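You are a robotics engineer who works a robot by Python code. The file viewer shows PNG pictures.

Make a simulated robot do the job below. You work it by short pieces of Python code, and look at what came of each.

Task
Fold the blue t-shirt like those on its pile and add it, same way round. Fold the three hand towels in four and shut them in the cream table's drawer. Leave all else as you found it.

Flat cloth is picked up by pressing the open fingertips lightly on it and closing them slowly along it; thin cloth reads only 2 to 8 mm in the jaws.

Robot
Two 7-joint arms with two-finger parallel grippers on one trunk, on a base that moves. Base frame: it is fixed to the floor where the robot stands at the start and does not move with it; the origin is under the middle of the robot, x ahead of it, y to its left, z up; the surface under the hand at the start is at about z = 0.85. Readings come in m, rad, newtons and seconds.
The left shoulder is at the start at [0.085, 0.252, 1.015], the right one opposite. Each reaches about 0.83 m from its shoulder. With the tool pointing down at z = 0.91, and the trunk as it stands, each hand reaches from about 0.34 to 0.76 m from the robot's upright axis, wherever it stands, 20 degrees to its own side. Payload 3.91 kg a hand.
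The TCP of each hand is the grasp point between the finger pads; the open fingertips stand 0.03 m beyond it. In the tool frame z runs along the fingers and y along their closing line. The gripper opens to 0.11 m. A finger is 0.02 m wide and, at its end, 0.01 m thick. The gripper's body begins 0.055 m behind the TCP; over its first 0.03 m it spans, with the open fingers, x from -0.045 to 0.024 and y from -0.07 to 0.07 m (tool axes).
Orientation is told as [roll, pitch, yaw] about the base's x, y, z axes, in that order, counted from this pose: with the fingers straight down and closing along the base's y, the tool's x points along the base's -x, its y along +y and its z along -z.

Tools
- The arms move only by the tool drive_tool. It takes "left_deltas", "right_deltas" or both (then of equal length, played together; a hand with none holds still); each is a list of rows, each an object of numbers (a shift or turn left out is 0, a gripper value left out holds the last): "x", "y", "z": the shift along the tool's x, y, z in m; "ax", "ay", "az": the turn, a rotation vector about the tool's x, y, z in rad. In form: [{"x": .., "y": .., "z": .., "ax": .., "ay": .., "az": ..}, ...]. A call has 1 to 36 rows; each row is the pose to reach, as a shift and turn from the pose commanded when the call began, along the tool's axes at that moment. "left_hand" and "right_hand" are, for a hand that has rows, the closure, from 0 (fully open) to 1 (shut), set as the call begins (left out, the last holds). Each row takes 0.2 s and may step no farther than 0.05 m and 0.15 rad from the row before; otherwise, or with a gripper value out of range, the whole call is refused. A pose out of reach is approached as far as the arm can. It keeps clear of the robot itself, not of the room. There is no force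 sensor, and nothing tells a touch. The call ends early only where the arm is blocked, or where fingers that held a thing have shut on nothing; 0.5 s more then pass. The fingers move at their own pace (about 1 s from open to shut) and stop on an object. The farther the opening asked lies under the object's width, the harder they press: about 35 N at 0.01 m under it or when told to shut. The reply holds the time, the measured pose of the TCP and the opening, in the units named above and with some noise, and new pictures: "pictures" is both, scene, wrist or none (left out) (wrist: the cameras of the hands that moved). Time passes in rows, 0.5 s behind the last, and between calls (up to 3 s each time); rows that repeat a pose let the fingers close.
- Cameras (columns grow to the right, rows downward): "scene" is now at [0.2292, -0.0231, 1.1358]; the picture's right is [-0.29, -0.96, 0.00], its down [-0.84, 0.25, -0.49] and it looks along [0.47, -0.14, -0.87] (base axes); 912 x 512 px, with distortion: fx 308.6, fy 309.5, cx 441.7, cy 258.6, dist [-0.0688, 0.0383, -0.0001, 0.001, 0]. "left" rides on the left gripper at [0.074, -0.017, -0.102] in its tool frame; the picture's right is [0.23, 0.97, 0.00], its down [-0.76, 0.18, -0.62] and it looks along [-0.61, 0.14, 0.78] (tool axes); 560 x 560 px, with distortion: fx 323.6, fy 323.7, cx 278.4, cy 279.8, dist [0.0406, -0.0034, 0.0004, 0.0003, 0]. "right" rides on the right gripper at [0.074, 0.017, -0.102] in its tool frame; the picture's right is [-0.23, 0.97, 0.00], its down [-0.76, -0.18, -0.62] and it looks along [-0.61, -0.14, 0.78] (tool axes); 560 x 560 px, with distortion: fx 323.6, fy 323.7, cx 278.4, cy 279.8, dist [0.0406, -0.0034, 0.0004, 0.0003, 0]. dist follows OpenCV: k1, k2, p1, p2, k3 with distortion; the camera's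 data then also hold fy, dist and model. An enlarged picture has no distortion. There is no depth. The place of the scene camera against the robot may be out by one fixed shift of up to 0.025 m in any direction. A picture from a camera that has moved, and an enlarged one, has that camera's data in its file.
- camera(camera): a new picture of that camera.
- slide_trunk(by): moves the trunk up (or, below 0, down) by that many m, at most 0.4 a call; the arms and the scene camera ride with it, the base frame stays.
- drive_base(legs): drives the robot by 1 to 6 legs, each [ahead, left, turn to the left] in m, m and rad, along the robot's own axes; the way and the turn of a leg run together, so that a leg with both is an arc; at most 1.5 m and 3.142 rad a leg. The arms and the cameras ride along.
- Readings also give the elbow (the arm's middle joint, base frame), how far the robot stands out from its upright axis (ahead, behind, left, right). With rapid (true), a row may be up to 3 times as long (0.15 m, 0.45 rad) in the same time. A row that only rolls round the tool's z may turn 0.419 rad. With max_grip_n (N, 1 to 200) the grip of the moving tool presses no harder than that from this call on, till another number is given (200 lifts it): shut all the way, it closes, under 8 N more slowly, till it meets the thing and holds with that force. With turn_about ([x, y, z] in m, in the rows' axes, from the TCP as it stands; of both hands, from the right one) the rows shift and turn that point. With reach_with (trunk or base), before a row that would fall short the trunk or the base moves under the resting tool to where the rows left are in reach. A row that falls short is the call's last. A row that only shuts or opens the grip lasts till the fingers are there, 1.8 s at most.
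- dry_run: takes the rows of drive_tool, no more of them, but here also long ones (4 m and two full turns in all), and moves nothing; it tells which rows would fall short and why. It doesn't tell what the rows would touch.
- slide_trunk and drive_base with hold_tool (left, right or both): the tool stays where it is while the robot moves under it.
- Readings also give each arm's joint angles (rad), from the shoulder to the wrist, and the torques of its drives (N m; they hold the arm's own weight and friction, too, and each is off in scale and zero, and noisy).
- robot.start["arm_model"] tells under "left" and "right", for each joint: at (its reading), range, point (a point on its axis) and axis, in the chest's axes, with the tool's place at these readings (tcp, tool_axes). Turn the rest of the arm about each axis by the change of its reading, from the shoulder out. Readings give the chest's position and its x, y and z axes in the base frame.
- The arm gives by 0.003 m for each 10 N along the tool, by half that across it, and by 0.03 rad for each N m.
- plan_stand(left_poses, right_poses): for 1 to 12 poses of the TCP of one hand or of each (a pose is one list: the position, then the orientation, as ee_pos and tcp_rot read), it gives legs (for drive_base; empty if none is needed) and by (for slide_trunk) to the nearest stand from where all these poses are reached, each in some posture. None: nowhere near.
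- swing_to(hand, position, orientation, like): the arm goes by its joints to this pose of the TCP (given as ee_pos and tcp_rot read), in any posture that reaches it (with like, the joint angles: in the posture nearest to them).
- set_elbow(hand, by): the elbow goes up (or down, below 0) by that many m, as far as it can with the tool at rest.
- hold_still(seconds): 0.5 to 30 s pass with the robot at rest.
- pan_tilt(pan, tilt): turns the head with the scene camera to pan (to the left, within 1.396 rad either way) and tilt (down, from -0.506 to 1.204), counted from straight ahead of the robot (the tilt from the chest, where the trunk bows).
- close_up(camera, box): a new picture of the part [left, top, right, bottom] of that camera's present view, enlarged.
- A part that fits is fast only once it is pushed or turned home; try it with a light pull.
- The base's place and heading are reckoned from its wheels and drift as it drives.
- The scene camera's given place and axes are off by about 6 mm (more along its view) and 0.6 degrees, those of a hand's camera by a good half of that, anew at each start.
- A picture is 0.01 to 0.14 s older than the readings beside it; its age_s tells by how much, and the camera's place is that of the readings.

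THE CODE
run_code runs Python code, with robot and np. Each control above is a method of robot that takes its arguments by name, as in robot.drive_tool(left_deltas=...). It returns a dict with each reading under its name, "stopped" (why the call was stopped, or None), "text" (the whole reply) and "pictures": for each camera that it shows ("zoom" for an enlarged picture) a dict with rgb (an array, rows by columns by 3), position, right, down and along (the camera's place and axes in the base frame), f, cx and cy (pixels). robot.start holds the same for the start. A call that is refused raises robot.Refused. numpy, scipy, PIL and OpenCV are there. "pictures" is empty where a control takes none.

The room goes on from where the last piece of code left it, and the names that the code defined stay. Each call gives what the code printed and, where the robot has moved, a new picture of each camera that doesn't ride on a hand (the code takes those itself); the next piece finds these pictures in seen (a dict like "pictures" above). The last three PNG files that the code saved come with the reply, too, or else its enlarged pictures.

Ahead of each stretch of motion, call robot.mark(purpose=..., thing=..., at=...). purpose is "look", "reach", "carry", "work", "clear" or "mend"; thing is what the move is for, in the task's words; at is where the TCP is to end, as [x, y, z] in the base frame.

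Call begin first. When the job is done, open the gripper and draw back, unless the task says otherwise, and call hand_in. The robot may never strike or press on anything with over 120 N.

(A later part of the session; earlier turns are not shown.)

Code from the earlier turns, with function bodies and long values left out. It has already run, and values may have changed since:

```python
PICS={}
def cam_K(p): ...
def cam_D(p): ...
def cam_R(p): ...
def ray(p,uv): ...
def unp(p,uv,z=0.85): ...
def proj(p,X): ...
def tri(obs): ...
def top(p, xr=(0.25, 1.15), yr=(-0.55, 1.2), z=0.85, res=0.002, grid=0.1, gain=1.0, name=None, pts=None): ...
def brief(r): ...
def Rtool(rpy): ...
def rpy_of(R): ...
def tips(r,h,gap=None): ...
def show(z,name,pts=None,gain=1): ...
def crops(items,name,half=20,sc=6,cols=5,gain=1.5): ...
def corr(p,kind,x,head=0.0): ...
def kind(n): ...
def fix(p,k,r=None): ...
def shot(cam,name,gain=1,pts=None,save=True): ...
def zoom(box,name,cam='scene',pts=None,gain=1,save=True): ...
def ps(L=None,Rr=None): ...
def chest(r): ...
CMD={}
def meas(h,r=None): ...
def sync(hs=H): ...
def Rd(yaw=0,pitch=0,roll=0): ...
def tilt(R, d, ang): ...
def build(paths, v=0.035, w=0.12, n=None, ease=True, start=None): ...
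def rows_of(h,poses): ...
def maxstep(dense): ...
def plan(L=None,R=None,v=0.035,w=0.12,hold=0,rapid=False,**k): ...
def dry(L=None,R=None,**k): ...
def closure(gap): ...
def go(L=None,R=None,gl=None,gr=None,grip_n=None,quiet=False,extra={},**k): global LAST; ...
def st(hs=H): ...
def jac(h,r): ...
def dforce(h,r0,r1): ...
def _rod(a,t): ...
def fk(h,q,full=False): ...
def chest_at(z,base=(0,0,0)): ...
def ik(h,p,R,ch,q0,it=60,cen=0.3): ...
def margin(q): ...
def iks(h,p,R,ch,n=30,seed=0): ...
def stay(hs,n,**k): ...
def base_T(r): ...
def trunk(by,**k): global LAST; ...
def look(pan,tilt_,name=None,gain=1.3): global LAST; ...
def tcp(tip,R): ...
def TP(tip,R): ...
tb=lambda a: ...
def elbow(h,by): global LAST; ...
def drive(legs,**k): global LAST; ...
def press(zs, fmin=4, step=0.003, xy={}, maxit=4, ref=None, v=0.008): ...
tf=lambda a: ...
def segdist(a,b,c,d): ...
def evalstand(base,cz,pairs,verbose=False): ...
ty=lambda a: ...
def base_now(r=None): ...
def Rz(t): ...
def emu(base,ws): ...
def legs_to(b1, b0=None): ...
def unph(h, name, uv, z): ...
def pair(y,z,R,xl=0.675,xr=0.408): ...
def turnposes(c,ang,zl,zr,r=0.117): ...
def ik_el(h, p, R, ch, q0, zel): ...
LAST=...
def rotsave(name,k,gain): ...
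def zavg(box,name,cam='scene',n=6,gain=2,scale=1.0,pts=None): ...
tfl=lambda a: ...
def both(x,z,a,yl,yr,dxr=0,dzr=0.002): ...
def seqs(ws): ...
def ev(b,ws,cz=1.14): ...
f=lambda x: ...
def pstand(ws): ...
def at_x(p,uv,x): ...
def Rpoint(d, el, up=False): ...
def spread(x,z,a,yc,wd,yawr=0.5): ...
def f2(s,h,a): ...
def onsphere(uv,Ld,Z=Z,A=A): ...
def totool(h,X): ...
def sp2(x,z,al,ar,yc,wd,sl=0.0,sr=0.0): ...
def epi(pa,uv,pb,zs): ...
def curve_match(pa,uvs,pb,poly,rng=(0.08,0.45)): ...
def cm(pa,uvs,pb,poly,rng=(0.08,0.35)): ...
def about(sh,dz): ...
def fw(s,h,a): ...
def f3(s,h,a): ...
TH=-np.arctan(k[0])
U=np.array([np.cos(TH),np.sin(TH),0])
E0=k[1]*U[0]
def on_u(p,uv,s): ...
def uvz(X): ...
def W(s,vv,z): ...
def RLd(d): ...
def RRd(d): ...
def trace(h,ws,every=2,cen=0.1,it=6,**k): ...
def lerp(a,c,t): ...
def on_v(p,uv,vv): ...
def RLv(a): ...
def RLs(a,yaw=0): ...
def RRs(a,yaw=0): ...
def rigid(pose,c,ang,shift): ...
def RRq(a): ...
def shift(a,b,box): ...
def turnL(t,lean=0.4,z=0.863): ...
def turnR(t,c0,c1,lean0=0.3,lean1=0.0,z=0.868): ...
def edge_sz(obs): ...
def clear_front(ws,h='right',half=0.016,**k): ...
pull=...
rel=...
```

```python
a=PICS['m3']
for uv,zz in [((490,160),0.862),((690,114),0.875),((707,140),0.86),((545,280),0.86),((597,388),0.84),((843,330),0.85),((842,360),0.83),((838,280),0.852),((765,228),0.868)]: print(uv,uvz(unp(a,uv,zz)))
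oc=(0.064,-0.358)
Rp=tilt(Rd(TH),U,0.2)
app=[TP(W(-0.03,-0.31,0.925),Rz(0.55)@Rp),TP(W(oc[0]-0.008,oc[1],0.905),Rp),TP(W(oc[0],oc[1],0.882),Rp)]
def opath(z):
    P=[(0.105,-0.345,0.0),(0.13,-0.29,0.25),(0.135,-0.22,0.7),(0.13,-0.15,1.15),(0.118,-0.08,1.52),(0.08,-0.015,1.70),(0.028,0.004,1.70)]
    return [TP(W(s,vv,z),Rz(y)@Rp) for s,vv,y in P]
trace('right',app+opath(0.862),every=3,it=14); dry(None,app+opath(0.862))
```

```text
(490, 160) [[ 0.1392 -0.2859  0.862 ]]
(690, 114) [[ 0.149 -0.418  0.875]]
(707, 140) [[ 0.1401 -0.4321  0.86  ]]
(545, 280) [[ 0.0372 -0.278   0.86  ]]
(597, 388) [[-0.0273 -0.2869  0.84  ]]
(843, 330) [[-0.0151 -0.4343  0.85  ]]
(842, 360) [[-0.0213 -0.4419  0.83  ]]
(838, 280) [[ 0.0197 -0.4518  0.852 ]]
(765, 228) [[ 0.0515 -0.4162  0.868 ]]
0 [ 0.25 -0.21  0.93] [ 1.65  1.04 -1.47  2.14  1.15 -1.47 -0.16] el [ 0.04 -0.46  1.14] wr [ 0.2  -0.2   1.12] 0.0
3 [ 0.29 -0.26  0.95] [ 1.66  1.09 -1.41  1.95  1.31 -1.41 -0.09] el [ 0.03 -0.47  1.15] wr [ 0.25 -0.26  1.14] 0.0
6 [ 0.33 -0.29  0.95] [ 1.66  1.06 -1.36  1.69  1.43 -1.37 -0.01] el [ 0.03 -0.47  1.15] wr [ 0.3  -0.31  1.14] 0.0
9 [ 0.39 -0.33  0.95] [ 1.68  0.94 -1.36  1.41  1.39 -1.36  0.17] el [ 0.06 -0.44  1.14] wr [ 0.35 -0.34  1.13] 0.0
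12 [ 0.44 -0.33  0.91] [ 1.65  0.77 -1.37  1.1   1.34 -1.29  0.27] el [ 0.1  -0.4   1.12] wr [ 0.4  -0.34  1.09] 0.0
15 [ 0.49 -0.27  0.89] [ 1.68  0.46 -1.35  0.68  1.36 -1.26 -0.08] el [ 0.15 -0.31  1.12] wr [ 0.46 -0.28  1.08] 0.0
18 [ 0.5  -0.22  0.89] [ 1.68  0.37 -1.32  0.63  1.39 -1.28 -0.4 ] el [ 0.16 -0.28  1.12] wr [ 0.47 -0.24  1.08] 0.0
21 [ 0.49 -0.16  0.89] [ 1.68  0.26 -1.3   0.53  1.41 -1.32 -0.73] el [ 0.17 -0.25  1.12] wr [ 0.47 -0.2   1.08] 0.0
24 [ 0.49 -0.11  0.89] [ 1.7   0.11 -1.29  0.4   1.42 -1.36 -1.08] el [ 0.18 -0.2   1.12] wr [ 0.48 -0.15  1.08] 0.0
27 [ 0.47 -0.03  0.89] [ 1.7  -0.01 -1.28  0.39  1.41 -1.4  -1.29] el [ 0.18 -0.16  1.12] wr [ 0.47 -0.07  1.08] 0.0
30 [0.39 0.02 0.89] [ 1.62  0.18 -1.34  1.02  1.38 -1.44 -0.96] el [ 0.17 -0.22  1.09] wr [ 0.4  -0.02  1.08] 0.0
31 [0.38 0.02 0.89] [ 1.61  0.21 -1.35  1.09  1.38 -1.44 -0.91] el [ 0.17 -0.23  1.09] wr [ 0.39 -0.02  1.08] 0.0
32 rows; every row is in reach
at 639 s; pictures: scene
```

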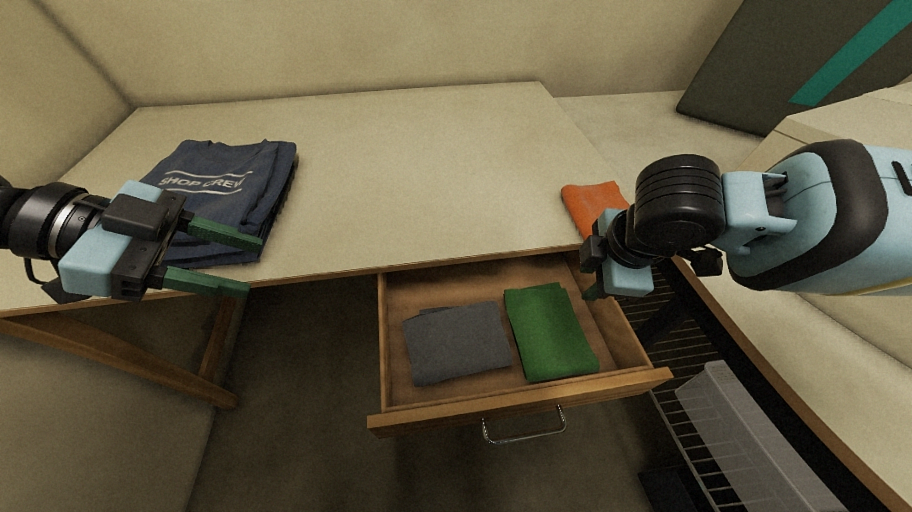

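```python
Rp=tilt(Rd(TH),U,0.28)
app=[TP(W(-0.03,-0.31,0.925),Rz(0.55)@Rp),TP(W(oc[0]-0.008,oc[1],0.905),Rp),TP(W(oc[0],oc[1],0.882),Rp)]
def opath(z):
    P=[(0.10,-0.345,0.0),(0.112,-0.29,0.3),(0.11,-0.225,0.8),(0.102,-0.16,1.3),(0.09,-0.09,1.63),(0.065,-0.02,1.70),(0.028,0.004,1.70)]
    return [TP(W(s,vv,z),Rz(y)@Rp) for s,vv,y in P]
trace('right',app+opath(0.862),every=5,it=14)
robot.mark(purpose='reach',thing='orange hand towel',at=TP(W(oc[0],oc[1],0.863),Rp)[0].tolist())
r=go(R=app,gr=0.065,v=0.035)
print(press({'right':TP(W(oc[0],oc[1],0.863),Rp)[0][2]},fmin=4,step=0.002,maxit=3))
zavg([520,150,720,270],'n1',n=3,gain=1.3)
shot('right','n1r',gain=1.2)
```

```text
0 [ 0.24 -0.21  0.93] [ 1.64  1.05 -1.47  2.15  1.15 -1.46 -0.16] el [ 0.04 -0.46  1.14] wr [ 0.2  -0.2   1.12] 0.0
5 [ 0.31 -0.28  0.95] [ 1.64  1.12 -1.35  1.82  1.39 -1.31 -0.04] el [ 0.02 -0.48  1.15] wr [ 0.27 -0.31  1.14] 0.0
10 [ 0.41 -0.33  0.94] [ 1.65  0.94 -1.33  1.38  1.33 -1.28  0.28] el [ 0.06 -0.44  1.13] wr [ 0.36 -0.34  1.12] 0.0
15 [ 0.47 -0.27  0.89] [ 1.62  0.63 -1.33  0.98  1.33 -1.2   0.02] el [ 0.13 -0.36  1.11] wr [ 0.42 -0.29  1.07] 0.0
20 [ 0.47 -0.2   0.89] [ 1.62  0.51 -1.3   0.91  1.43 -1.26 -0.55] el [ 0.14 -0.33  1.1 ] wr [ 0.44 -0.24  1.07] 0.0
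25 [ 0.46 -0.12  0.89] [ 1.64  0.32 -1.29  0.77  1.5  -1.37 -1.11] el [ 0.16 -0.27  1.1 ] wr [ 0.46 -0.17  1.07] 0.0
30 [0.39 0.01 0.89] [ 1.61  0.22 -1.35  1.04  1.46 -1.38 -0.99] el [ 0.17 -0.24  1.09] wr [ 0.4  -0.04  1.07] 0.0
31 [0.38 0.02 0.89] [ 1.61  0.24 -1.35  1.1   1.46 -1.38 -0.95] el [ 0.17 -0.24  1.09] wr [ 0.39 -0.03  1.07] 0.0
right [ 0.4257 -0.3351  0.9122] err mm [-3.6  0.1  1.4] rot err [0.003 0.01  0.003] gap 0.0647 q [ 1.61  0.87 -1.32  1.26  1.29 -1.25  0.34] elbow [ 0.08 -0.42  1.12]
t 641.8 base [-0.196, 0.0602, -0.0] chest [-0.1682, 0.0631, 1.1971]
{'right': ([0.7, -0.3, 3.8], 0.8958, np.float64(0.8918))}
{'right': ([-1.3, -1.0, 7.5], 0.8946, np.float64(0.8898))}
True
at 643 s; pictures: scene, n1.png, n1r.png
```

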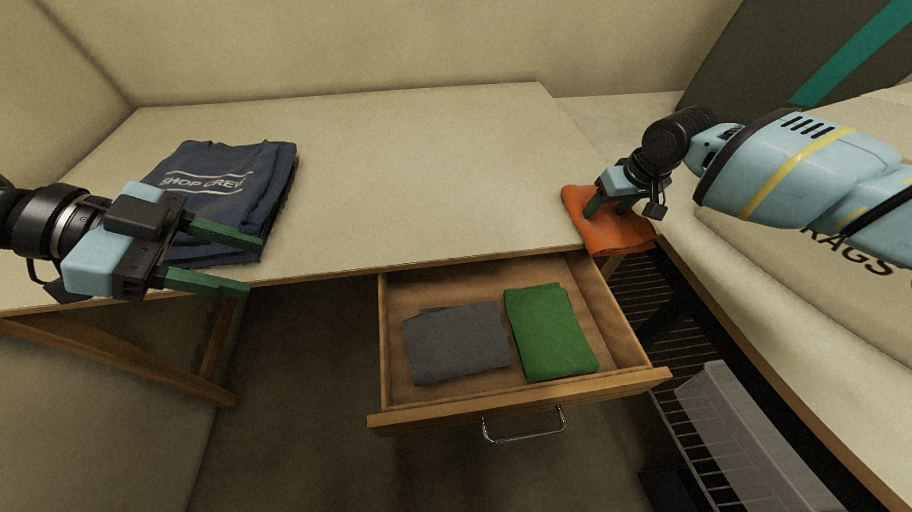

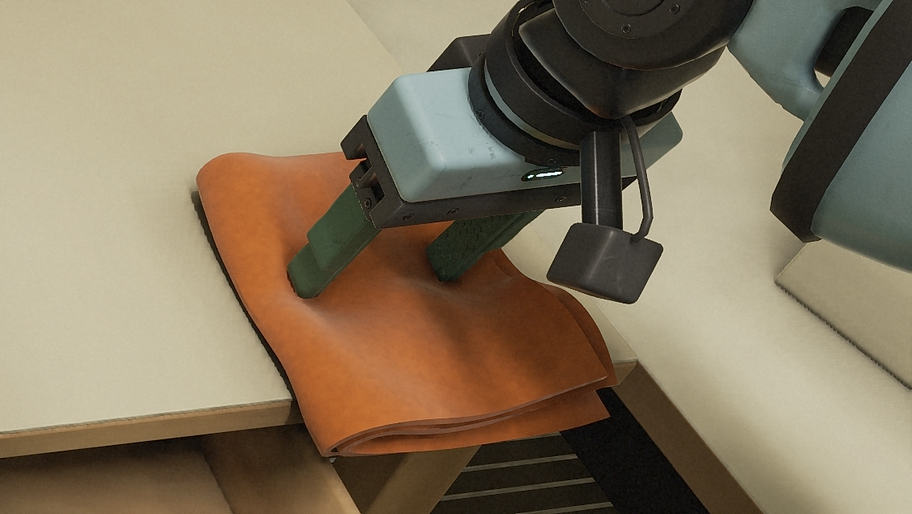

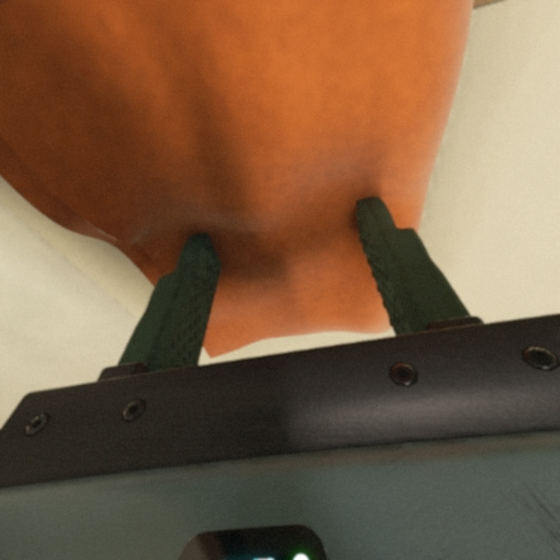

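```python
Rw=opath(0.8615)
d_=dry(None,Rw,v=0.025,w=0.11)
if 'every row' in d_['text']:
    robot.mark(purpose='carry',thing='orange hand towel',at=Rw[-1][0].tolist())
    r=go(R=Rw,v=0.025,w=0.11)
    zavg([350,160,560,300],'n2',n=3,gain=1.3)
    shot('right','n2r',gain=1.2)
```

```text
24 rows; every row is in reach
right [0.3806 0.017  0.8935] err mm [-2.9  0.4  3.2] rot err [ 0.003  0.002 -0.004] gap 0.065 q [ 1.64  0.27 -1.4   1.14  1.5  -1.36 -0.92] elbow [ 0.17 -0.25  1.1 ]
t 648.4 base [-0.196, 0.0602, -0.0] chest [-0.1677, 0.0628, 1.196]
at 648 s; pictures: scene, n2.png, n2r.png
```

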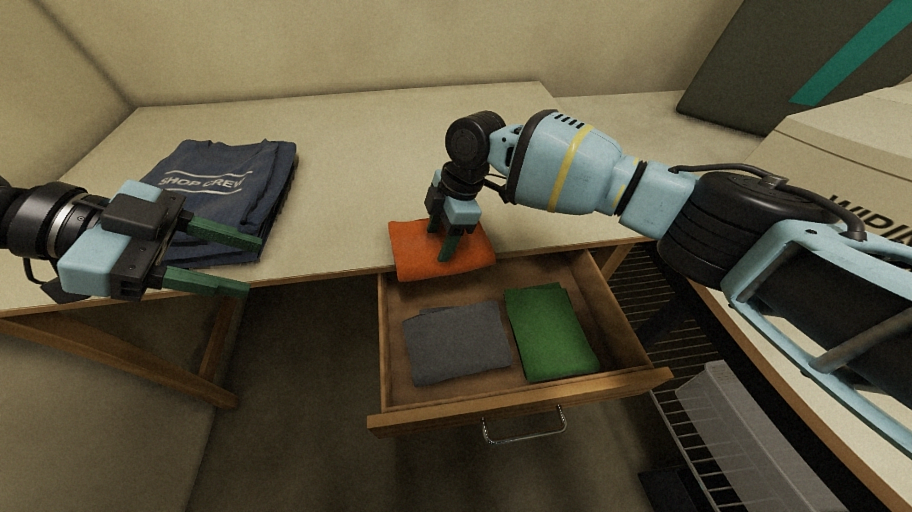

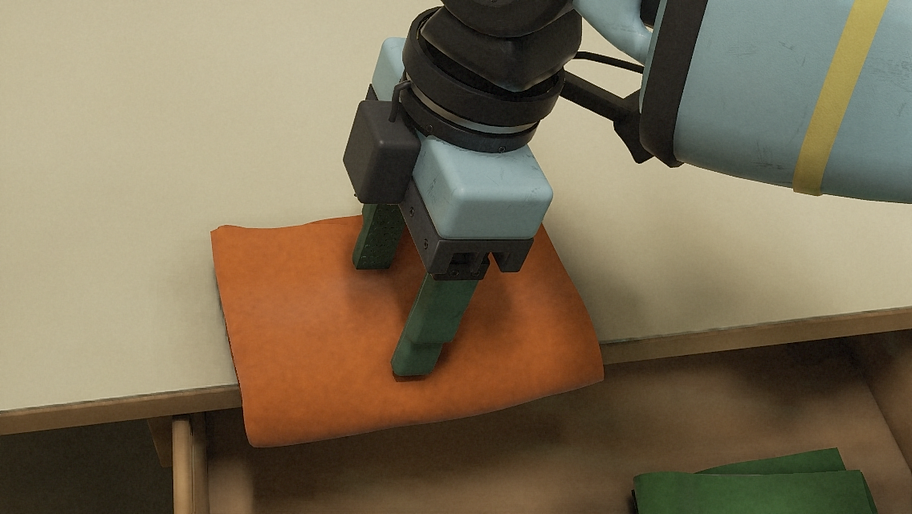

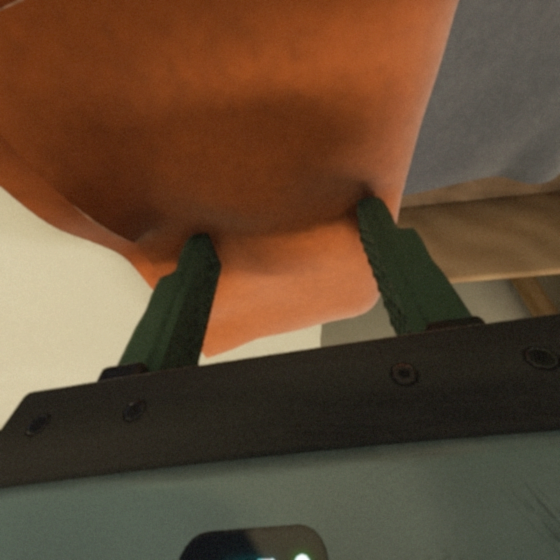

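```python
a=PICS['n2']
for uv,zz in [((252,443),0.848),((603,377),0.85),((430,418),0.848),((212,232),0.875),((100,402),0.849),((700,330),0.849)]: print(uv,uvz(unp(a,uv,zz)))
Rg=Rz(0.05)@RRd(0.27)
Rw=[TP(W(0.02,0.002,0.90),RRs(0.2,0.1)),TP(W(-0.05,0.0,0.925),Rz(0.06)@RRd(1.1)),TP(W(-0.098,-0.002,0.892),Rz(0.05)@RRd(0.5)),TP(W(-0.075,0.0,0.872),Rg)]
trace('right',Rw,every=4,it=14); d_=dry(None,Rw)
if 'every row' in d_['text']:
    robot.mark(purpose='reach',thing='orange hand towel',at=TP(W(0.001,0.003,0.86),Rg)[0].tolist())
    r=go(R=Rw,gr=0.09,v=0.035)
    zavg([350,160,560,300],'n3',n=3,gain=1.3)
    shot('right','n3r',gain=1.2); zavg([200,50,480,300],'n3l',cam='left',n=3,gain=1.3)
```

```text
(252, 443) [[-0.0374  0.0907  0.848 ]]
(603, 377) [[-0.024 -0.092  0.85 ]]
(430, 418) [[-0.0353  0.0007  0.848 ]]
(212, 232) [[0.0857 0.102  0.875 ]]
(100, 402) [[-0.0016  0.1658  0.849 ]]
(700, 330) [[ 0.0001 -0.152   0.849 ]]
0 [0.38 0.02 0.91] [ 1.66  0.26 -1.41  1.14  1.49 -1.39 -0.89] el [ 0.17 -0.25  1.11] wr [ 0.39 -0.03  1.09] 0.0
4 [0.32 0.02 0.95] [ 1.77  0.41 -1.55  1.75  1.15 -1.39 -0.33] el [ 0.16 -0.3   1.14] wr [ 0.26 -0.    1.13] 0.0
8 [0.25 0.01 0.94] [ 1.74  0.44 -1.75  2.17  0.53 -1.54  0.14] el [ 0.16 -0.31  1.12] wr [ 0.13 -0.    1.08] 0.0
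12 [0.24 0.01 0.89] [ 1.5   0.4  -1.96  2.15 -0.23 -1.69  0.28] el [ 0.13 -0.3   1.05] wr [ 0.06 -0.01  0.96] 0.0
14 [0.25 0.01 0.88] [ 1.39  0.42 -1.92  2.05 -0.43 -1.64  0.25] el [ 0.12 -0.3   1.02] wr [ 0.07 -0.01  0.93] 0.0
15 rows; every row is in reach
right [0.2466 0.0125 0.8822] err mm [-4.   0.3  2.2] rot err [-0.004  0.007 -0.003] gap 0.0899 q [ 1.54  0.36 -2.08  2.07 -0.32 -1.71  0.39] elbow [ 0.14 -0.28  1.05]
t 651.7 base [-0.196, 0.0602, -0.0] chest [-0.1678, 0.0629, 1.1964]
at 652 s; pictures: scene, n3.png, n3r.png, n3l.png
```

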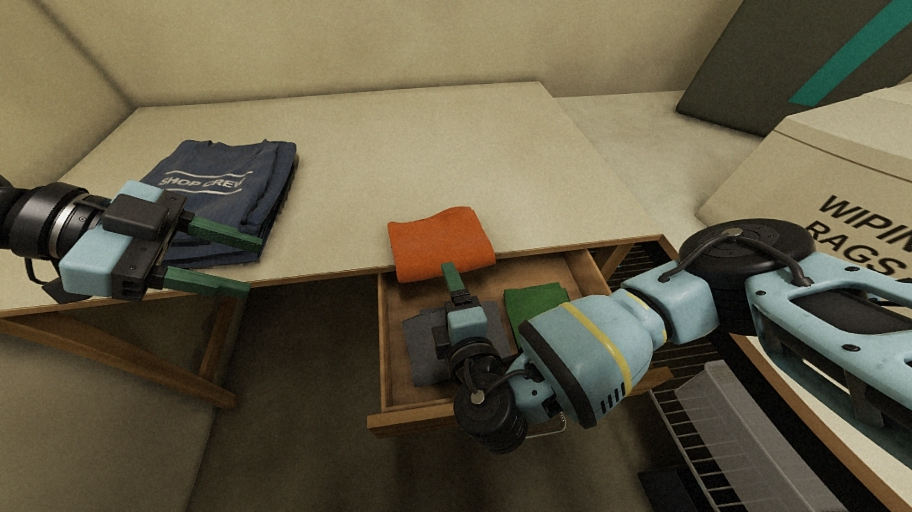

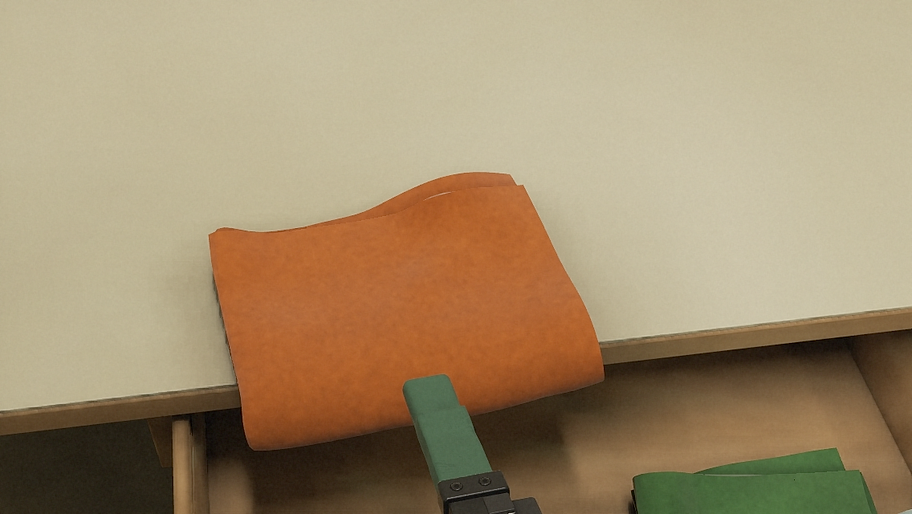

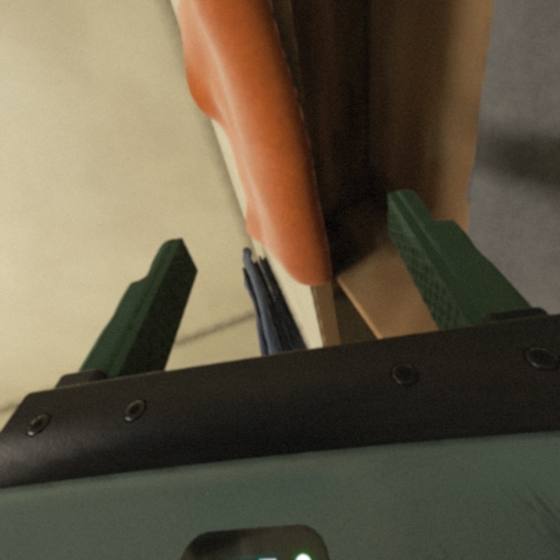

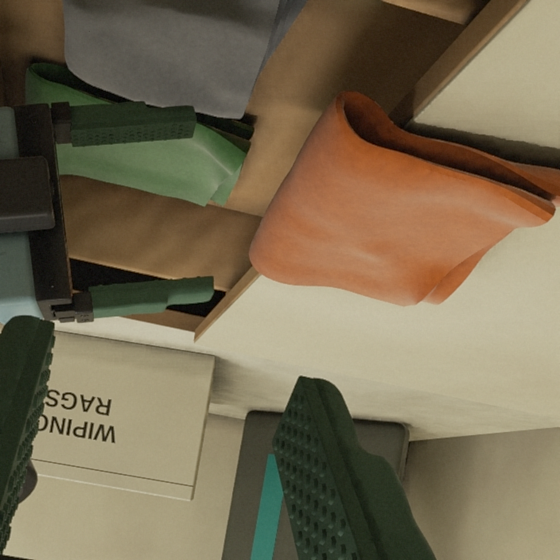

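```python
Rw=[TP(W(-0.04,0.002,0.863),Rg),TP(W(0.001,0.004,0.860),Rg)]
r=go(R=Rw,v=0.02)
r=stay(['right'],4,gr=0.0,grip_n=25)
pull=[TP(W(-0.045,0.001,0.866),Rz(0.05)@RRd(0.36)),TP(W(-0.092,-0.002,0.842),Rz(0.05)@RRd(0.6)),TP(W(-0.127,-0.004,0.811),Rz(0.05)@RRd(0.92)),TP(W(-0.15,-0.005,0.784),Rz(0.05)@RRd(1.2))]
print(np.array(clear_front(pull,v=0.02,w=0.1)).tolist()); dry(None,pull,v=0.02,w=0.1)
zavg([350,160,560,300],'n4',n=3,gain=1.3)
zavg([200,50,480,300],'n4l',cam='left',n=3,gain=1.3)
```

```text
right [0.3219 0.021  0.8694] err mm [-4.4  0.7  1.4] rot err [-0.003  0.01  -0.003] gap 0.0899 q [ 1.58  0.33 -2.03  1.83 -0.26 -1.48  0.42] elbow [ 0.15 -0.27  1.06]
t 653.1 base [-0.196, 0.0602, -0.0] chest [-0.1676, 0.063, 1.1961]
right [0.3216 0.0211 0.8697] err mm [-4.7  0.8  1.7] rot err [-0.006  0.01  -0.001] gap 0.0157 q [ 1.58  0.33 -2.03  1.83 -0.26 -1.48  0.41] elbow [ 0.15 -0.27  1.06]
t 656.5 base [-0.196, 0.0602, -0.0] chest [-0.1677, 0.063, 1.1961]
[[-0.012, 0.863, 0.056], [-0.028, 0.866, 0.053], [-0.047, 0.866, 0.046], [-0.066, 0.86, 0.045], [-0.086, 0.849, 0.038], [-0.1, 0.839, 0.031], [-0.112, 0.83, 0.026], [-0.122, 0.821, 0.022], [-0.131, 0.811, 0.022], [-0.139, 0.802, 0.024], [-0.147, 0.793, 0.024], [-0.152, 0.787, 0.024], [-0.154, 0.784, 0.024]]
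13 rows; every row is in reach
at 657 s; pictures: scene, n4.png, n4l.png
```

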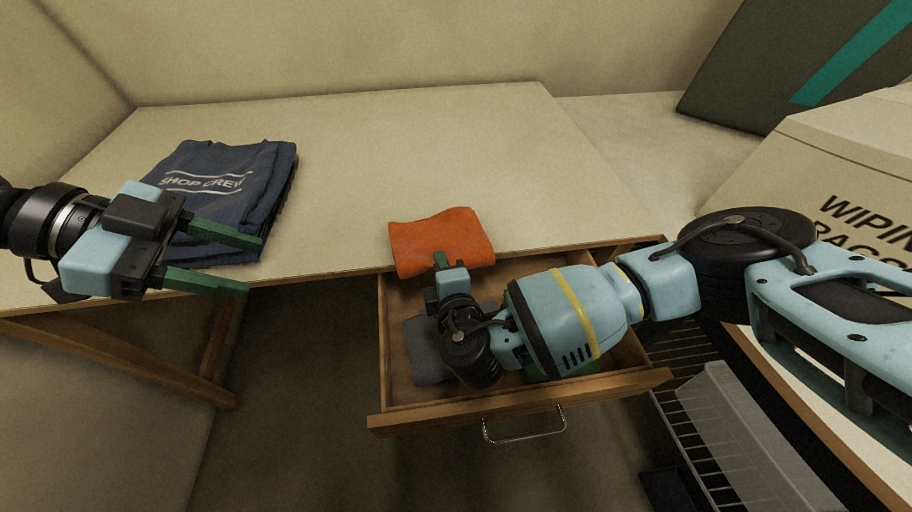

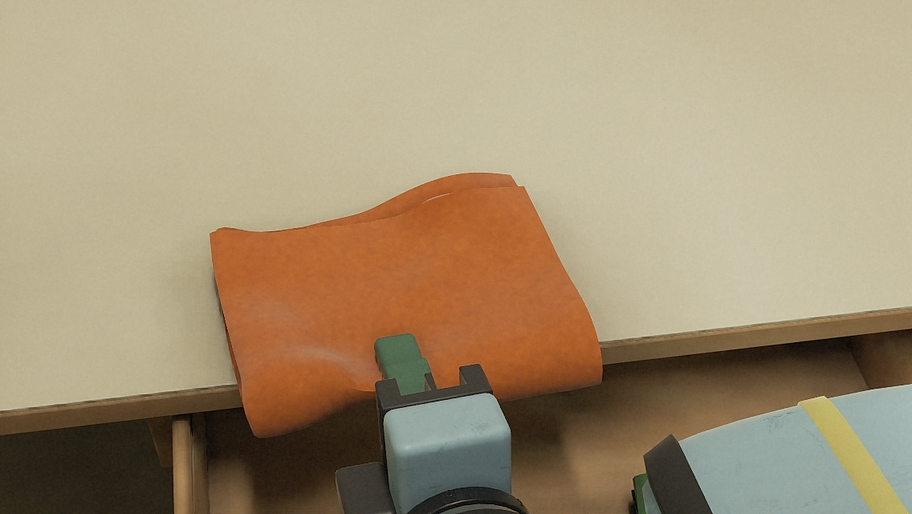

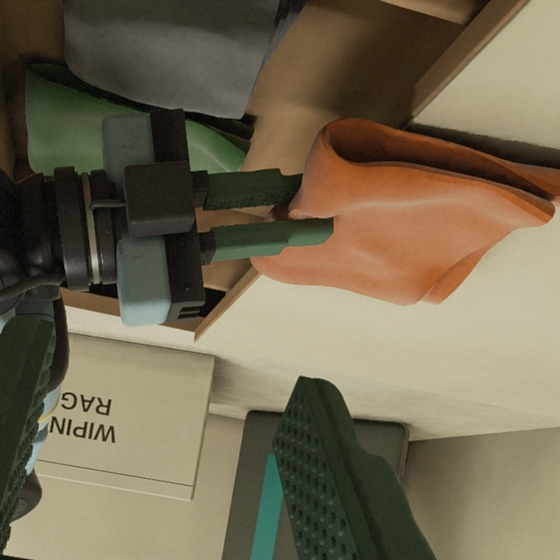

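```python
rr=robot.camera(camera='right'); print(rr.get('right_finger_gap'))
zavg([150,120,450,420],'n4r',cam='right',n=3,gain=1.3)
```

```text
None
at 657 s; pictures: n4r.png
```

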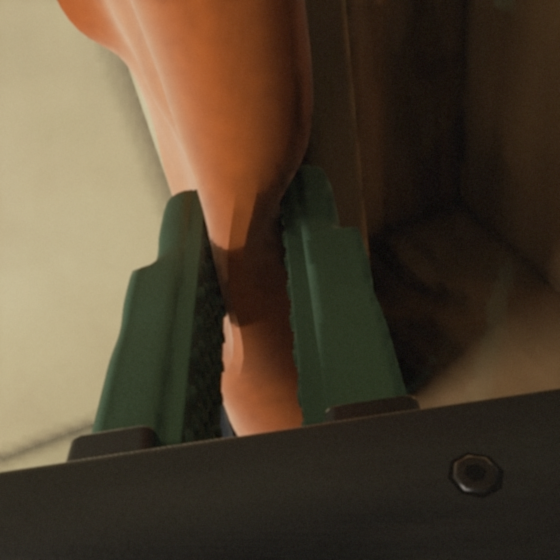

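```python
robot.mark(purpose='carry',thing='orange hand towel',at=pull[-1][0].tolist())
r=go(R=pull,v=0.02,w=0.1)
zavg([350,240,570,420],'n5',n=4,gain=1.7,scale=1.3)
shot('right','n5r',gain=1.5); zavg([130,0,430,260],'n5l',cam='left',n=4,gain=1.7,scale=1.3)
```

```text
right [0.1892 0.0062 0.8146] err mm [-4.8  1.2  2.6] rot err [-0.001  0.006 -0.001] gap 0.0099 q [ 1.56  0.43 -1.83  2.05  0.69 -1.41  0.11] elbow [ 0.14 -0.3   1.06]
t 659.4 base [-0.196, 0.0602, -0.0] chest [-0.1674, 0.0631, 1.1955]
at 659 s; pictures: scene, n5.png, n5r.png, n5l.png
```

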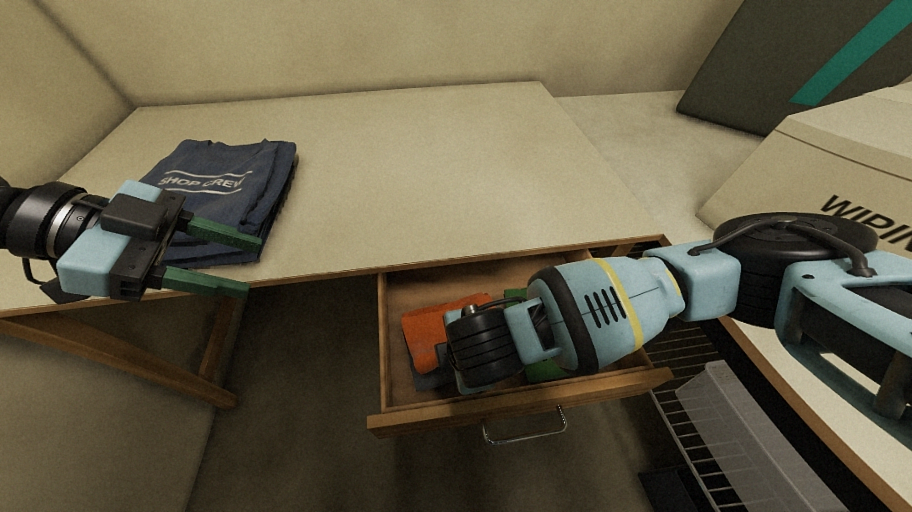

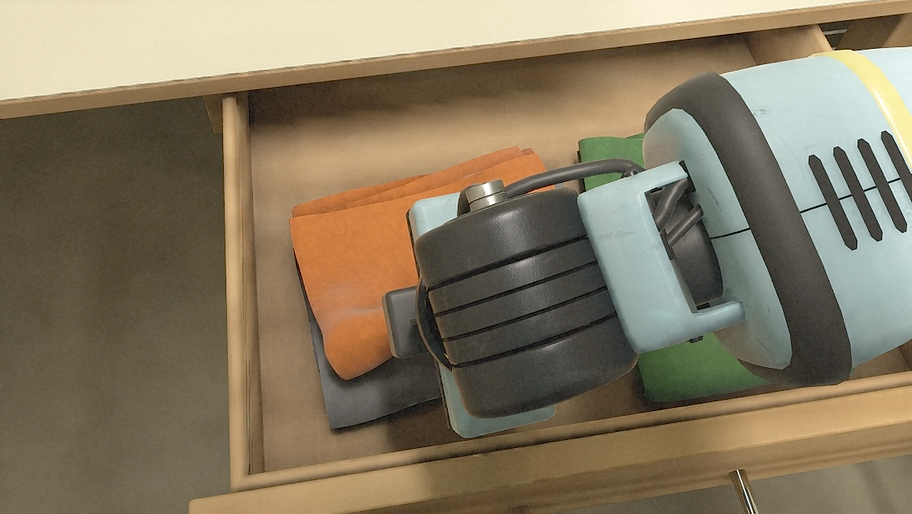

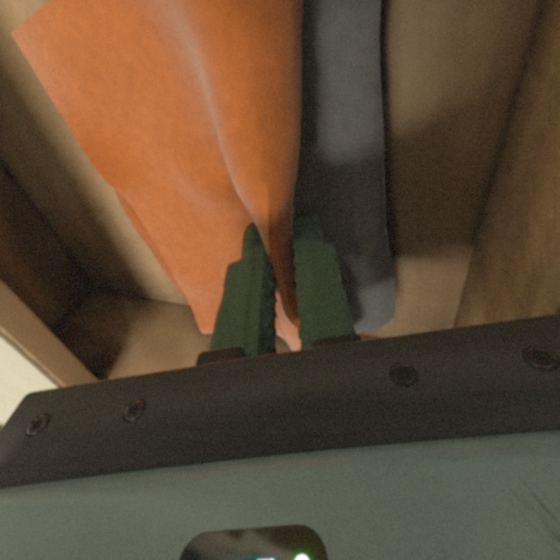

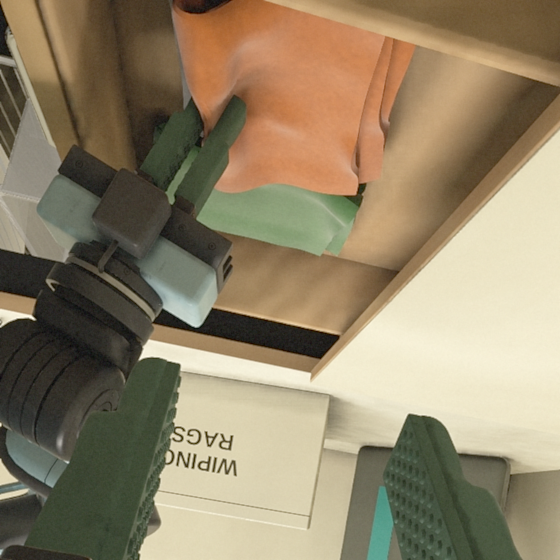

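```python
Y=Rz(0.05)
rel=[TP(W(-0.162,-0.005,0.788),Y@RRd(1.2)),TP(W(-0.18,-0.005,0.812),Y@RRd(1.24)),TP(W(-0.197,-0.025,0.855),Y@RRd(1.24)),TP(W(-0.24,-0.08,0.87),Rz(0.08)@RRd(1.2))]
print(np.array(clear_front(rel,half=0.028,v=0.02,w=0.1)).tolist())
push=[TP(W(-0.292,-0.095,0.84),Rz(0.08)@RRd(1.15)),TP(W(-0.29,-0.10,0.79),Rz(0.08)@RRd(1.1)),TP(W(-0.25,-0.10,0.781),Rz(0.06)@RRd(1.02)),TP(W(-0.12,-0.10,0.778),RRd(0.75)),TP(W(0.0,-0.10,0.775),RRd(0.5))]
trace('right',rel+push,every=3,it=14)
d_=dry(None,rel+push)
if 'every row' in dry(None,rel)['text']:
    robot.mark(purpose='clear',thing='orange hand towel',at=rel[-1][0].tolist())
    r=go(R=rel,gr=0.036,v=0.02,w=0.1)
    zavg([350,240,570,420],'n6',n=4,gain=1.7,scale=1.3)
    shot('right','n6r',gain=1.5); zavg([130,0,430,260],'n6l',cam='left',n=4,gain=1.7,scale=1.3)
```

```text
[[-0.162, 0.786, 0.026], [-0.173, 0.795, 0.021], [-0.183, 0.811, 0.018], [-0.19, 0.828, 0.017], [-0.195, 0.845, 0.023], [-0.202, 0.855, 0.031], [-0.21, 0.861, 0.036], [-0.22, 0.866, 0.04], [-0.231, 0.869, 0.043], [-0.24, 0.87, 0.045], [-0.244, 0.87, 0.046]]
0 [0.18 0.   0.82] [ 1.54  0.43 -1.82  2.08  0.68 -1.44  0.13] el [ 0.14 -0.3   1.06] wr [ 0.11 -0.    0.99] 0.0
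3 [ 0.14 -0.03  0.89] [ 1.64  0.55 -1.76  2.37  0.82 -1.57  0.18] el [ 0.14 -0.34  1.1 ] wr [ 0.08 -0.04  1.07] 0.0
6 [ 0.06 -0.09  0.88] [ 1.53  0.74 -1.95  2.49  0.46 -1.68  0.27] el [ 0.09 -0.39  1.07] wr [ 0.03 -0.1   1.02] 0.116
9 [ 0.09 -0.1   0.81] [ 1.33  0.77 -1.98  2.44  0.11 -1.54  0.2 ] el [ 0.06 -0.4   1.03] wr [-0.   -0.11  0.97] 0.0
12 [ 0.2  -0.09  0.8 ] [ 1.28  0.74 -1.82  2.2  -0.03 -1.41  0.14] el [ 0.06 -0.39  1.02] wr [ 0.06 -0.1   0.94] 0.0
15 [ 0.3  -0.08  0.79] [ 1.24  0.66 -1.7   1.89 -0.21 -1.21  0.14] el [ 0.07 -0.37  1.01] wr [ 0.14 -0.09  0.9 ] 0.0
17 [ 0.33 -0.08  0.79] [ 1.21  0.62 -1.64  1.77 -0.29 -1.13  0.15] el [ 0.07 -0.36  1.  ] wr [ 0.17 -0.09  0.88] 0.0
18 rows; right hand would fall short: row 6, 7, 8, 9 (row 6: joint 4 at its end (1 is at the shoulder); short by 0.032 m and 0.017 rad; another posture of the arm reaches the last pose; with reach_with the robot looks for a place from which the rows are in reach)
7 rows; right hand would fall short: row 6, 7 (row 6: joint 4 at its end (1 is at the shoulder); short by 0.007 m and 0.0 rad; the last pose is in reach with the trunk moved by 0.05 m; with reach_with the robot looks for a place from which the rows are in reach)
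at 659 s; pictures: scene
```

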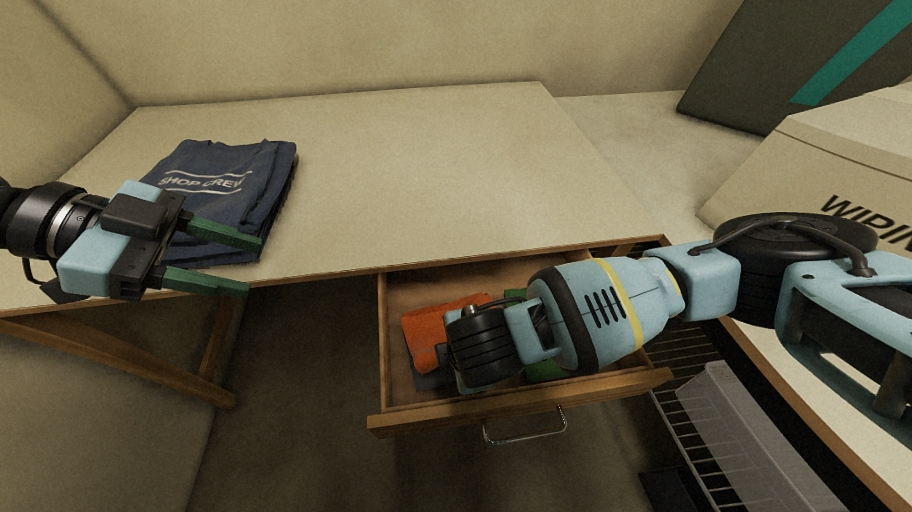

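```python
rel=[TP(W(-0.162,-0.005,0.788),Y@RRd(1.2)),TP(W(-0.18,-0.005,0.812),Y@RRd(1.27)),TP(W(-0.205,-0.012,0.848),Y@RRd(1.42)),TP(W(-0.275,-0.035,0.848),Y@RRd(1.54)),TP(W(-0.308,-0.048,0.81),Y@RRd(1.54))]
print(np.array(clear_front(rel,half=0.028,v=0.02,w=0.1)).tolist())
push=[TP(W(-0.288,-0.055,0.787),Y@RRd(1.47)),TP(W(-0.25,-0.06,0.783),Y@RRd(1.32)),TP(W(-0.12,-0.075,0.779),RRd(0.85)),TP(W(0.0,-0.085,0.776),RRd(0.5))]
trace('right',rel+push,every=3,it=14)
d_=dry(None,rel+push)
if 'every row' in d_['text']:
    robot.mark(purpose='clear',thing='orange hand towel',at=rel[-1][0].tolist())
    r=go(R=rel,gr=0.036,v=0.022,w=0.1)
    zavg([350,240,620,420],'n6',n=4,gain=1.7,scale=1.3)
    shot('right','n6r',gain=1.5); zavg([130,0,430,260],'n6l',cam='left',n=4,gain=1.7,scale=1.3)
```

```text
[[-0.162, 0.786, 0.026], [-0.174, 0.795, 0.021], [-0.184, 0.812, 0.018], [-0.194, 0.831, 0.015], [-0.205, 0.847, 0.027], [-0.219, 0.848, 0.03], [-0.238, 0.848, 0.031], [-0.258, 0.848, 0.034], [-0.276, 0.848, 0.035], [-0.29, 0.843, 0.03], [-0.302, 0.829, 0.017], [-0.309, 0.816, 0.014], [-0.312, 0.81, 0.017]]
0 [0.18 0.   0.82] [ 1.54  0.43 -1.82  2.08  0.68 -1.44  0.12] el [ 0.14 -0.3   1.06] wr [ 0.11 -0.    0.99] 0.0
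3 [ 0.13 -0.01  0.88] [ 1.63  0.48 -1.71  2.24  1.08 -1.54  0.11] el [ 0.14 -0.32  1.09] wr [ 0.11 -0.01  1.07] 0.0
6 [ 0.05 -0.05  0.84] [ 1.54  0.55 -1.85  2.4   0.96 -1.52  0.24] el [ 0.12 -0.34  1.07] wr [ 0.04 -0.05  1.03] 0.0
9 [ 0.12 -0.06  0.81] [ 1.49  0.61 -1.9   2.31  0.57 -1.47  0.19] el [ 0.11 -0.36  1.06] wr [ 0.06 -0.06  0.99] 0.0
12 [ 0.2  -0.06  0.8 ] [ 1.41  0.63 -1.87  2.16  0.2  -1.42  0.17] el [ 0.09 -0.37  1.04] wr [ 0.09 -0.07  0.95] 0.0
15 [ 0.3  -0.07  0.79] [ 1.32  0.6  -1.78  1.88 -0.14 -1.25  0.18] el [ 0.09 -0.36  1.02] wr [ 0.14 -0.07  0.9 ] 0.0
17 [ 0.33 -0.07  0.79] [ 1.27  0.57 -1.72  1.76 -0.26 -1.18  0.19] el [ 0.08 -0.35  1.  ] wr [ 0.17 -0.08  0.88] 0.0
18 rows; every row is in reach
right [ 0.0436 -0.0448  0.8437] err mm [-4.8  0.7  3.7] rot err [0.001 0.01  0.001] gap 0.036 q [ 1.52  0.56 -1.83  2.42  0.96 -1.54  0.24] elbow [ 0.12 -0.34  1.06]
t 662.2 base [-0.196, 0.0602, -0.0] chest [-0.1676, 0.0631, 1.1958]
at 662 s; pictures: scene, n6.png, n6r.png, n6l.png
```

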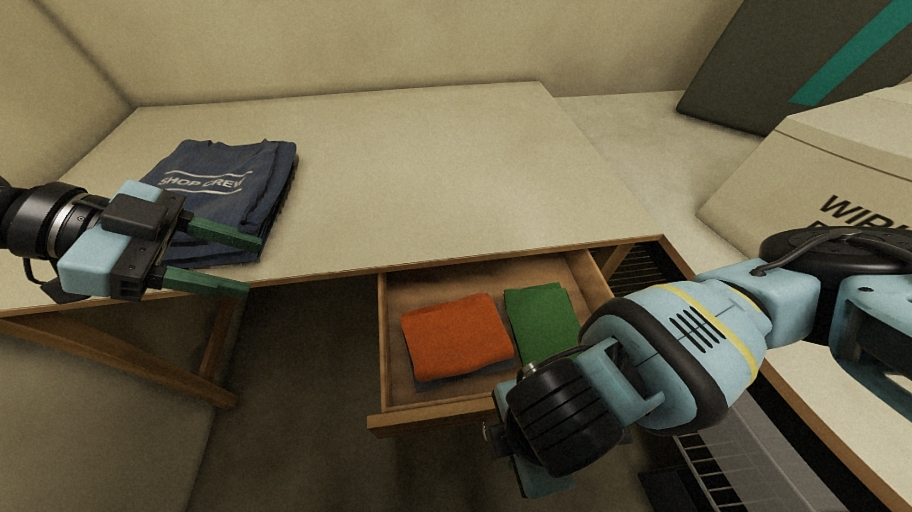

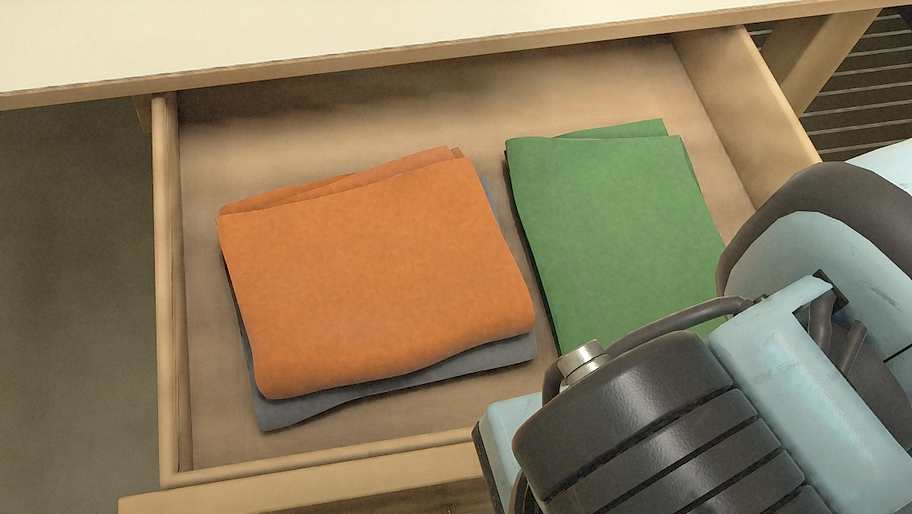

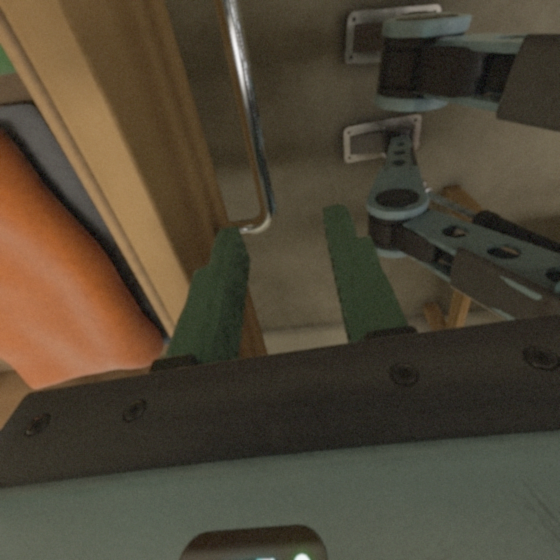

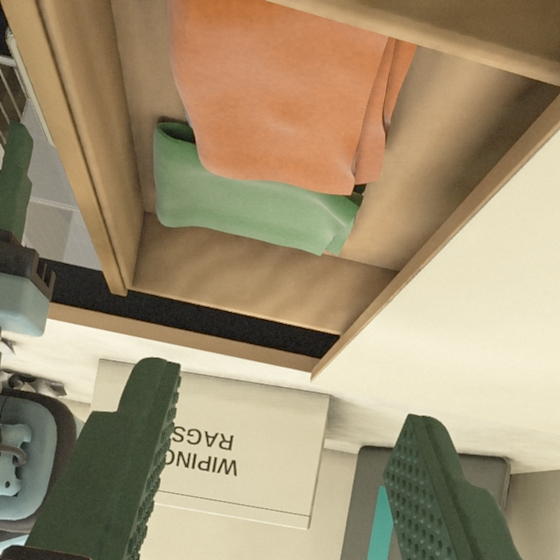

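```python
a,bq,c=PICS['n6'],PICS['n6r'],PICS['n6l']
for obs in [[(a,(218,217)),(bq,(35,388))],[(a,(266,385)),(bq,(150,362))],[(a,(472,159)),(c,(352,194))],[(a,(525,310)),(c,(208,172))]]:
    X,e=tri(obs); print(uvz(X),np.round(e,4))
print('facade top outer edge',[uvz(unp(a,uv,0.814)) for uv in [(122,512),(300,500)]],[uvz(unp(bq,uv,0.814)) for uv in [(50,0),(185,280)]])
```

```text
[[-0.0682  0.0957  0.7718]] [0.0027 0.0027]
[[-0.1865  0.0744  0.774 ]] [0.0032 0.0032]
[[-0.0573 -0.0858  0.78  ]] [0.0015 0.0015]
[[-0.1731 -0.0893  0.7888]] [0.0008 0.0008]
facade top outer edge [array([[-0.2551,  0.1548,  0.814 ]]), array([[-0.263,  0.063,  0.814]])] [array([[-0.2617, -0.1346,  0.814 ]]), array([[-0.2627, -0.0314,  0.814 ]])]
at 662 s; pictures: none, as the robot has not moved
```

```python
push=[TP(W(-0.288,-0.055,0.787),Y@RRd(1.47)),TP(W(-0.25,-0.06,0.783),Y@RRd(1.32)),TP(W(-0.12,-0.075,0.779),RRd(0.85)),TP(W(0.018,-0.085,0.776),RRd(0.5))]
r0=LAST
d_=dry(None,push,v=0.018,w=0.08)
if 'every row' in d_['text']:
    robot.mark(purpose='work',thing="cream table's drawer",at=TP(W(0.027,-0.085,0.776),RRd(0.5))[0].tolist())
    r=go(R=push,gr=0.0,grip_n=25,v=0.018,w=0.08)
    print(uvz(tips(LAST,'right')))
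    shot('right','p1r',gain=1.6); shot('left','p1l',gain=1.6)
```

```text
20 rows; every row is in reach
right [ 0.3387 -0.0586  0.7938] err mm [-11.9   7.5   3.4] rot err [0.003 0.013 0.019] gap 0.0 q [ 1.48  0.52 -1.95  1.74 -0.17 -1.18  0.36] elbow [ 0.12 -0.33  1.04]
t 666.5 base [-0.196, 0.0602, -0.0] chest [-0.1689, 0.0637, 1.1961]
[[ 0.0065 -0.0863  0.779 ]
 [ 0.0062 -0.0663  0.7791]
 [ 0.0016 -0.0864  0.7703]
 [ 0.0013 -0.0664  0.7704]
 [ 0.0065 -0.0863  0.779 ]
 [ 0.0062 -0.0663  0.7791]
 [ 0.0115 -0.0863  0.7878]
 [ 0.0111 -0.0663  0.7878]]
at 667 s; pictures: scene, p1r.png, p1l.png
```

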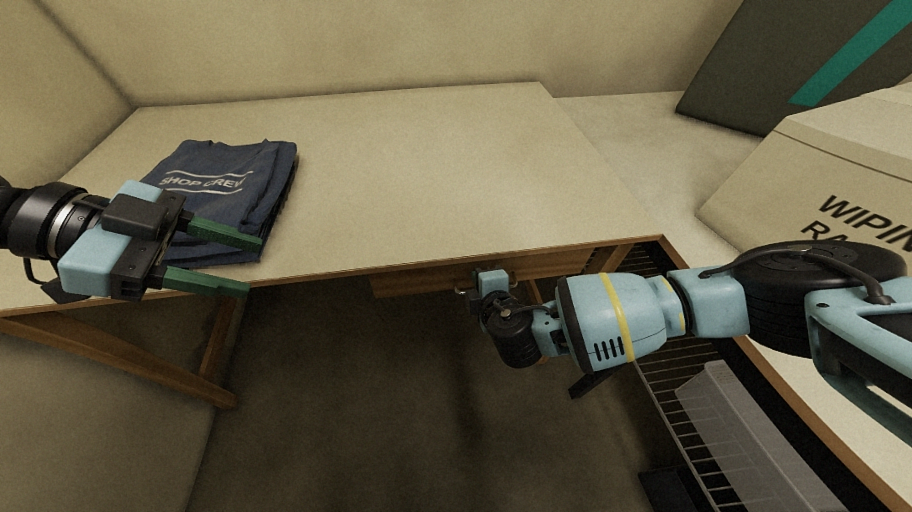

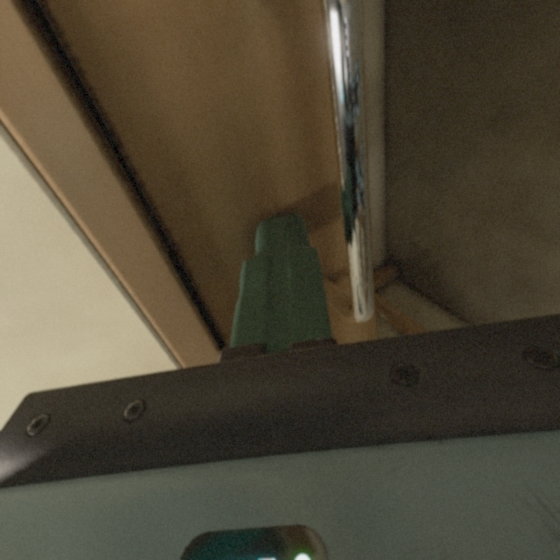

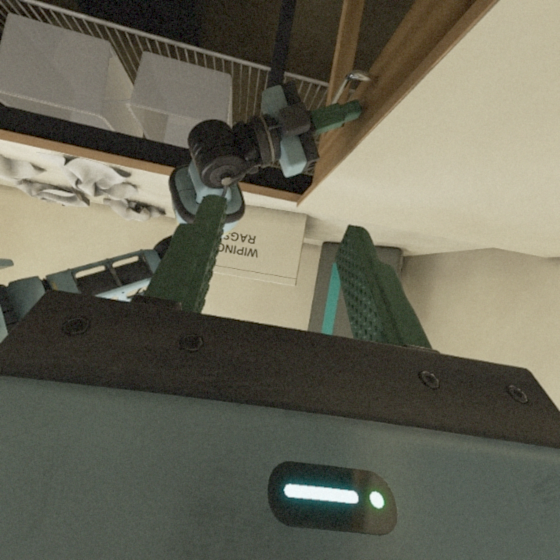

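```python
r1=LAST
print('F',dforce('right',r0,r1).round(1))
r=go(R=[TP(W(0.031,-0.079,0.777),RRd(0.5))],v=0.005,ease=False)
r2=LAST; print(uvz(tips(LAST,'right'))[6:], 'dF',dforce('right',r1,r2).round(1))
```

```text
F [-18.    4.3   3. ]
right [ 0.3462 -0.058   0.7937] err mm [-17.    1.4   2.3] rot err [ 0.001  0.011 -0.   ] gap 0.0 q [ 1.47  0.51 -1.94  1.71 -0.16 -1.18  0.35] elbow [ 0.12 -0.33  1.04]
t 667.6 base [-0.1965, 0.0615, 0.005] chest [-0.1703, 0.0629, 1.1959]
[[ 0.0188 -0.0867  0.7877]
 [ 0.0188 -0.0667  0.7878]] dF [-11.4  -8.7   0.2]
at 668 s; pictures: scene
```

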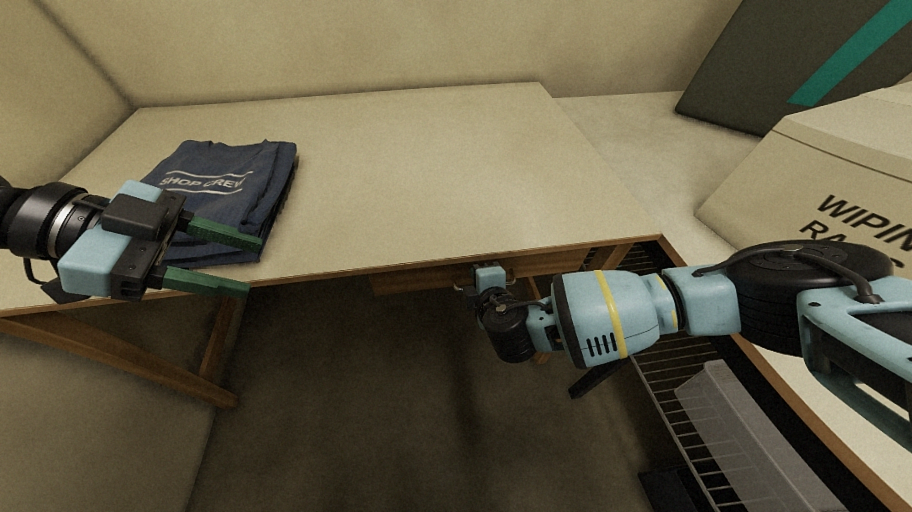

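```python
print('shut reference',uvz(np.array([0.3425,-0.068,0.754])))
zavg([430,245,560,320],'q1',n=6,gain=1.8,scale=1.4)
shot('right','q1r',gain=1.8)
zavg([290,20,430,160],'q1l',cam='left',n=5,gain=1.8,scale=1.3)
```

```text
shut reference [[-0.0165 -0.0865  0.754 ]]
at 668 s; pictures: q1.png, q1r.png, q1l.png
```

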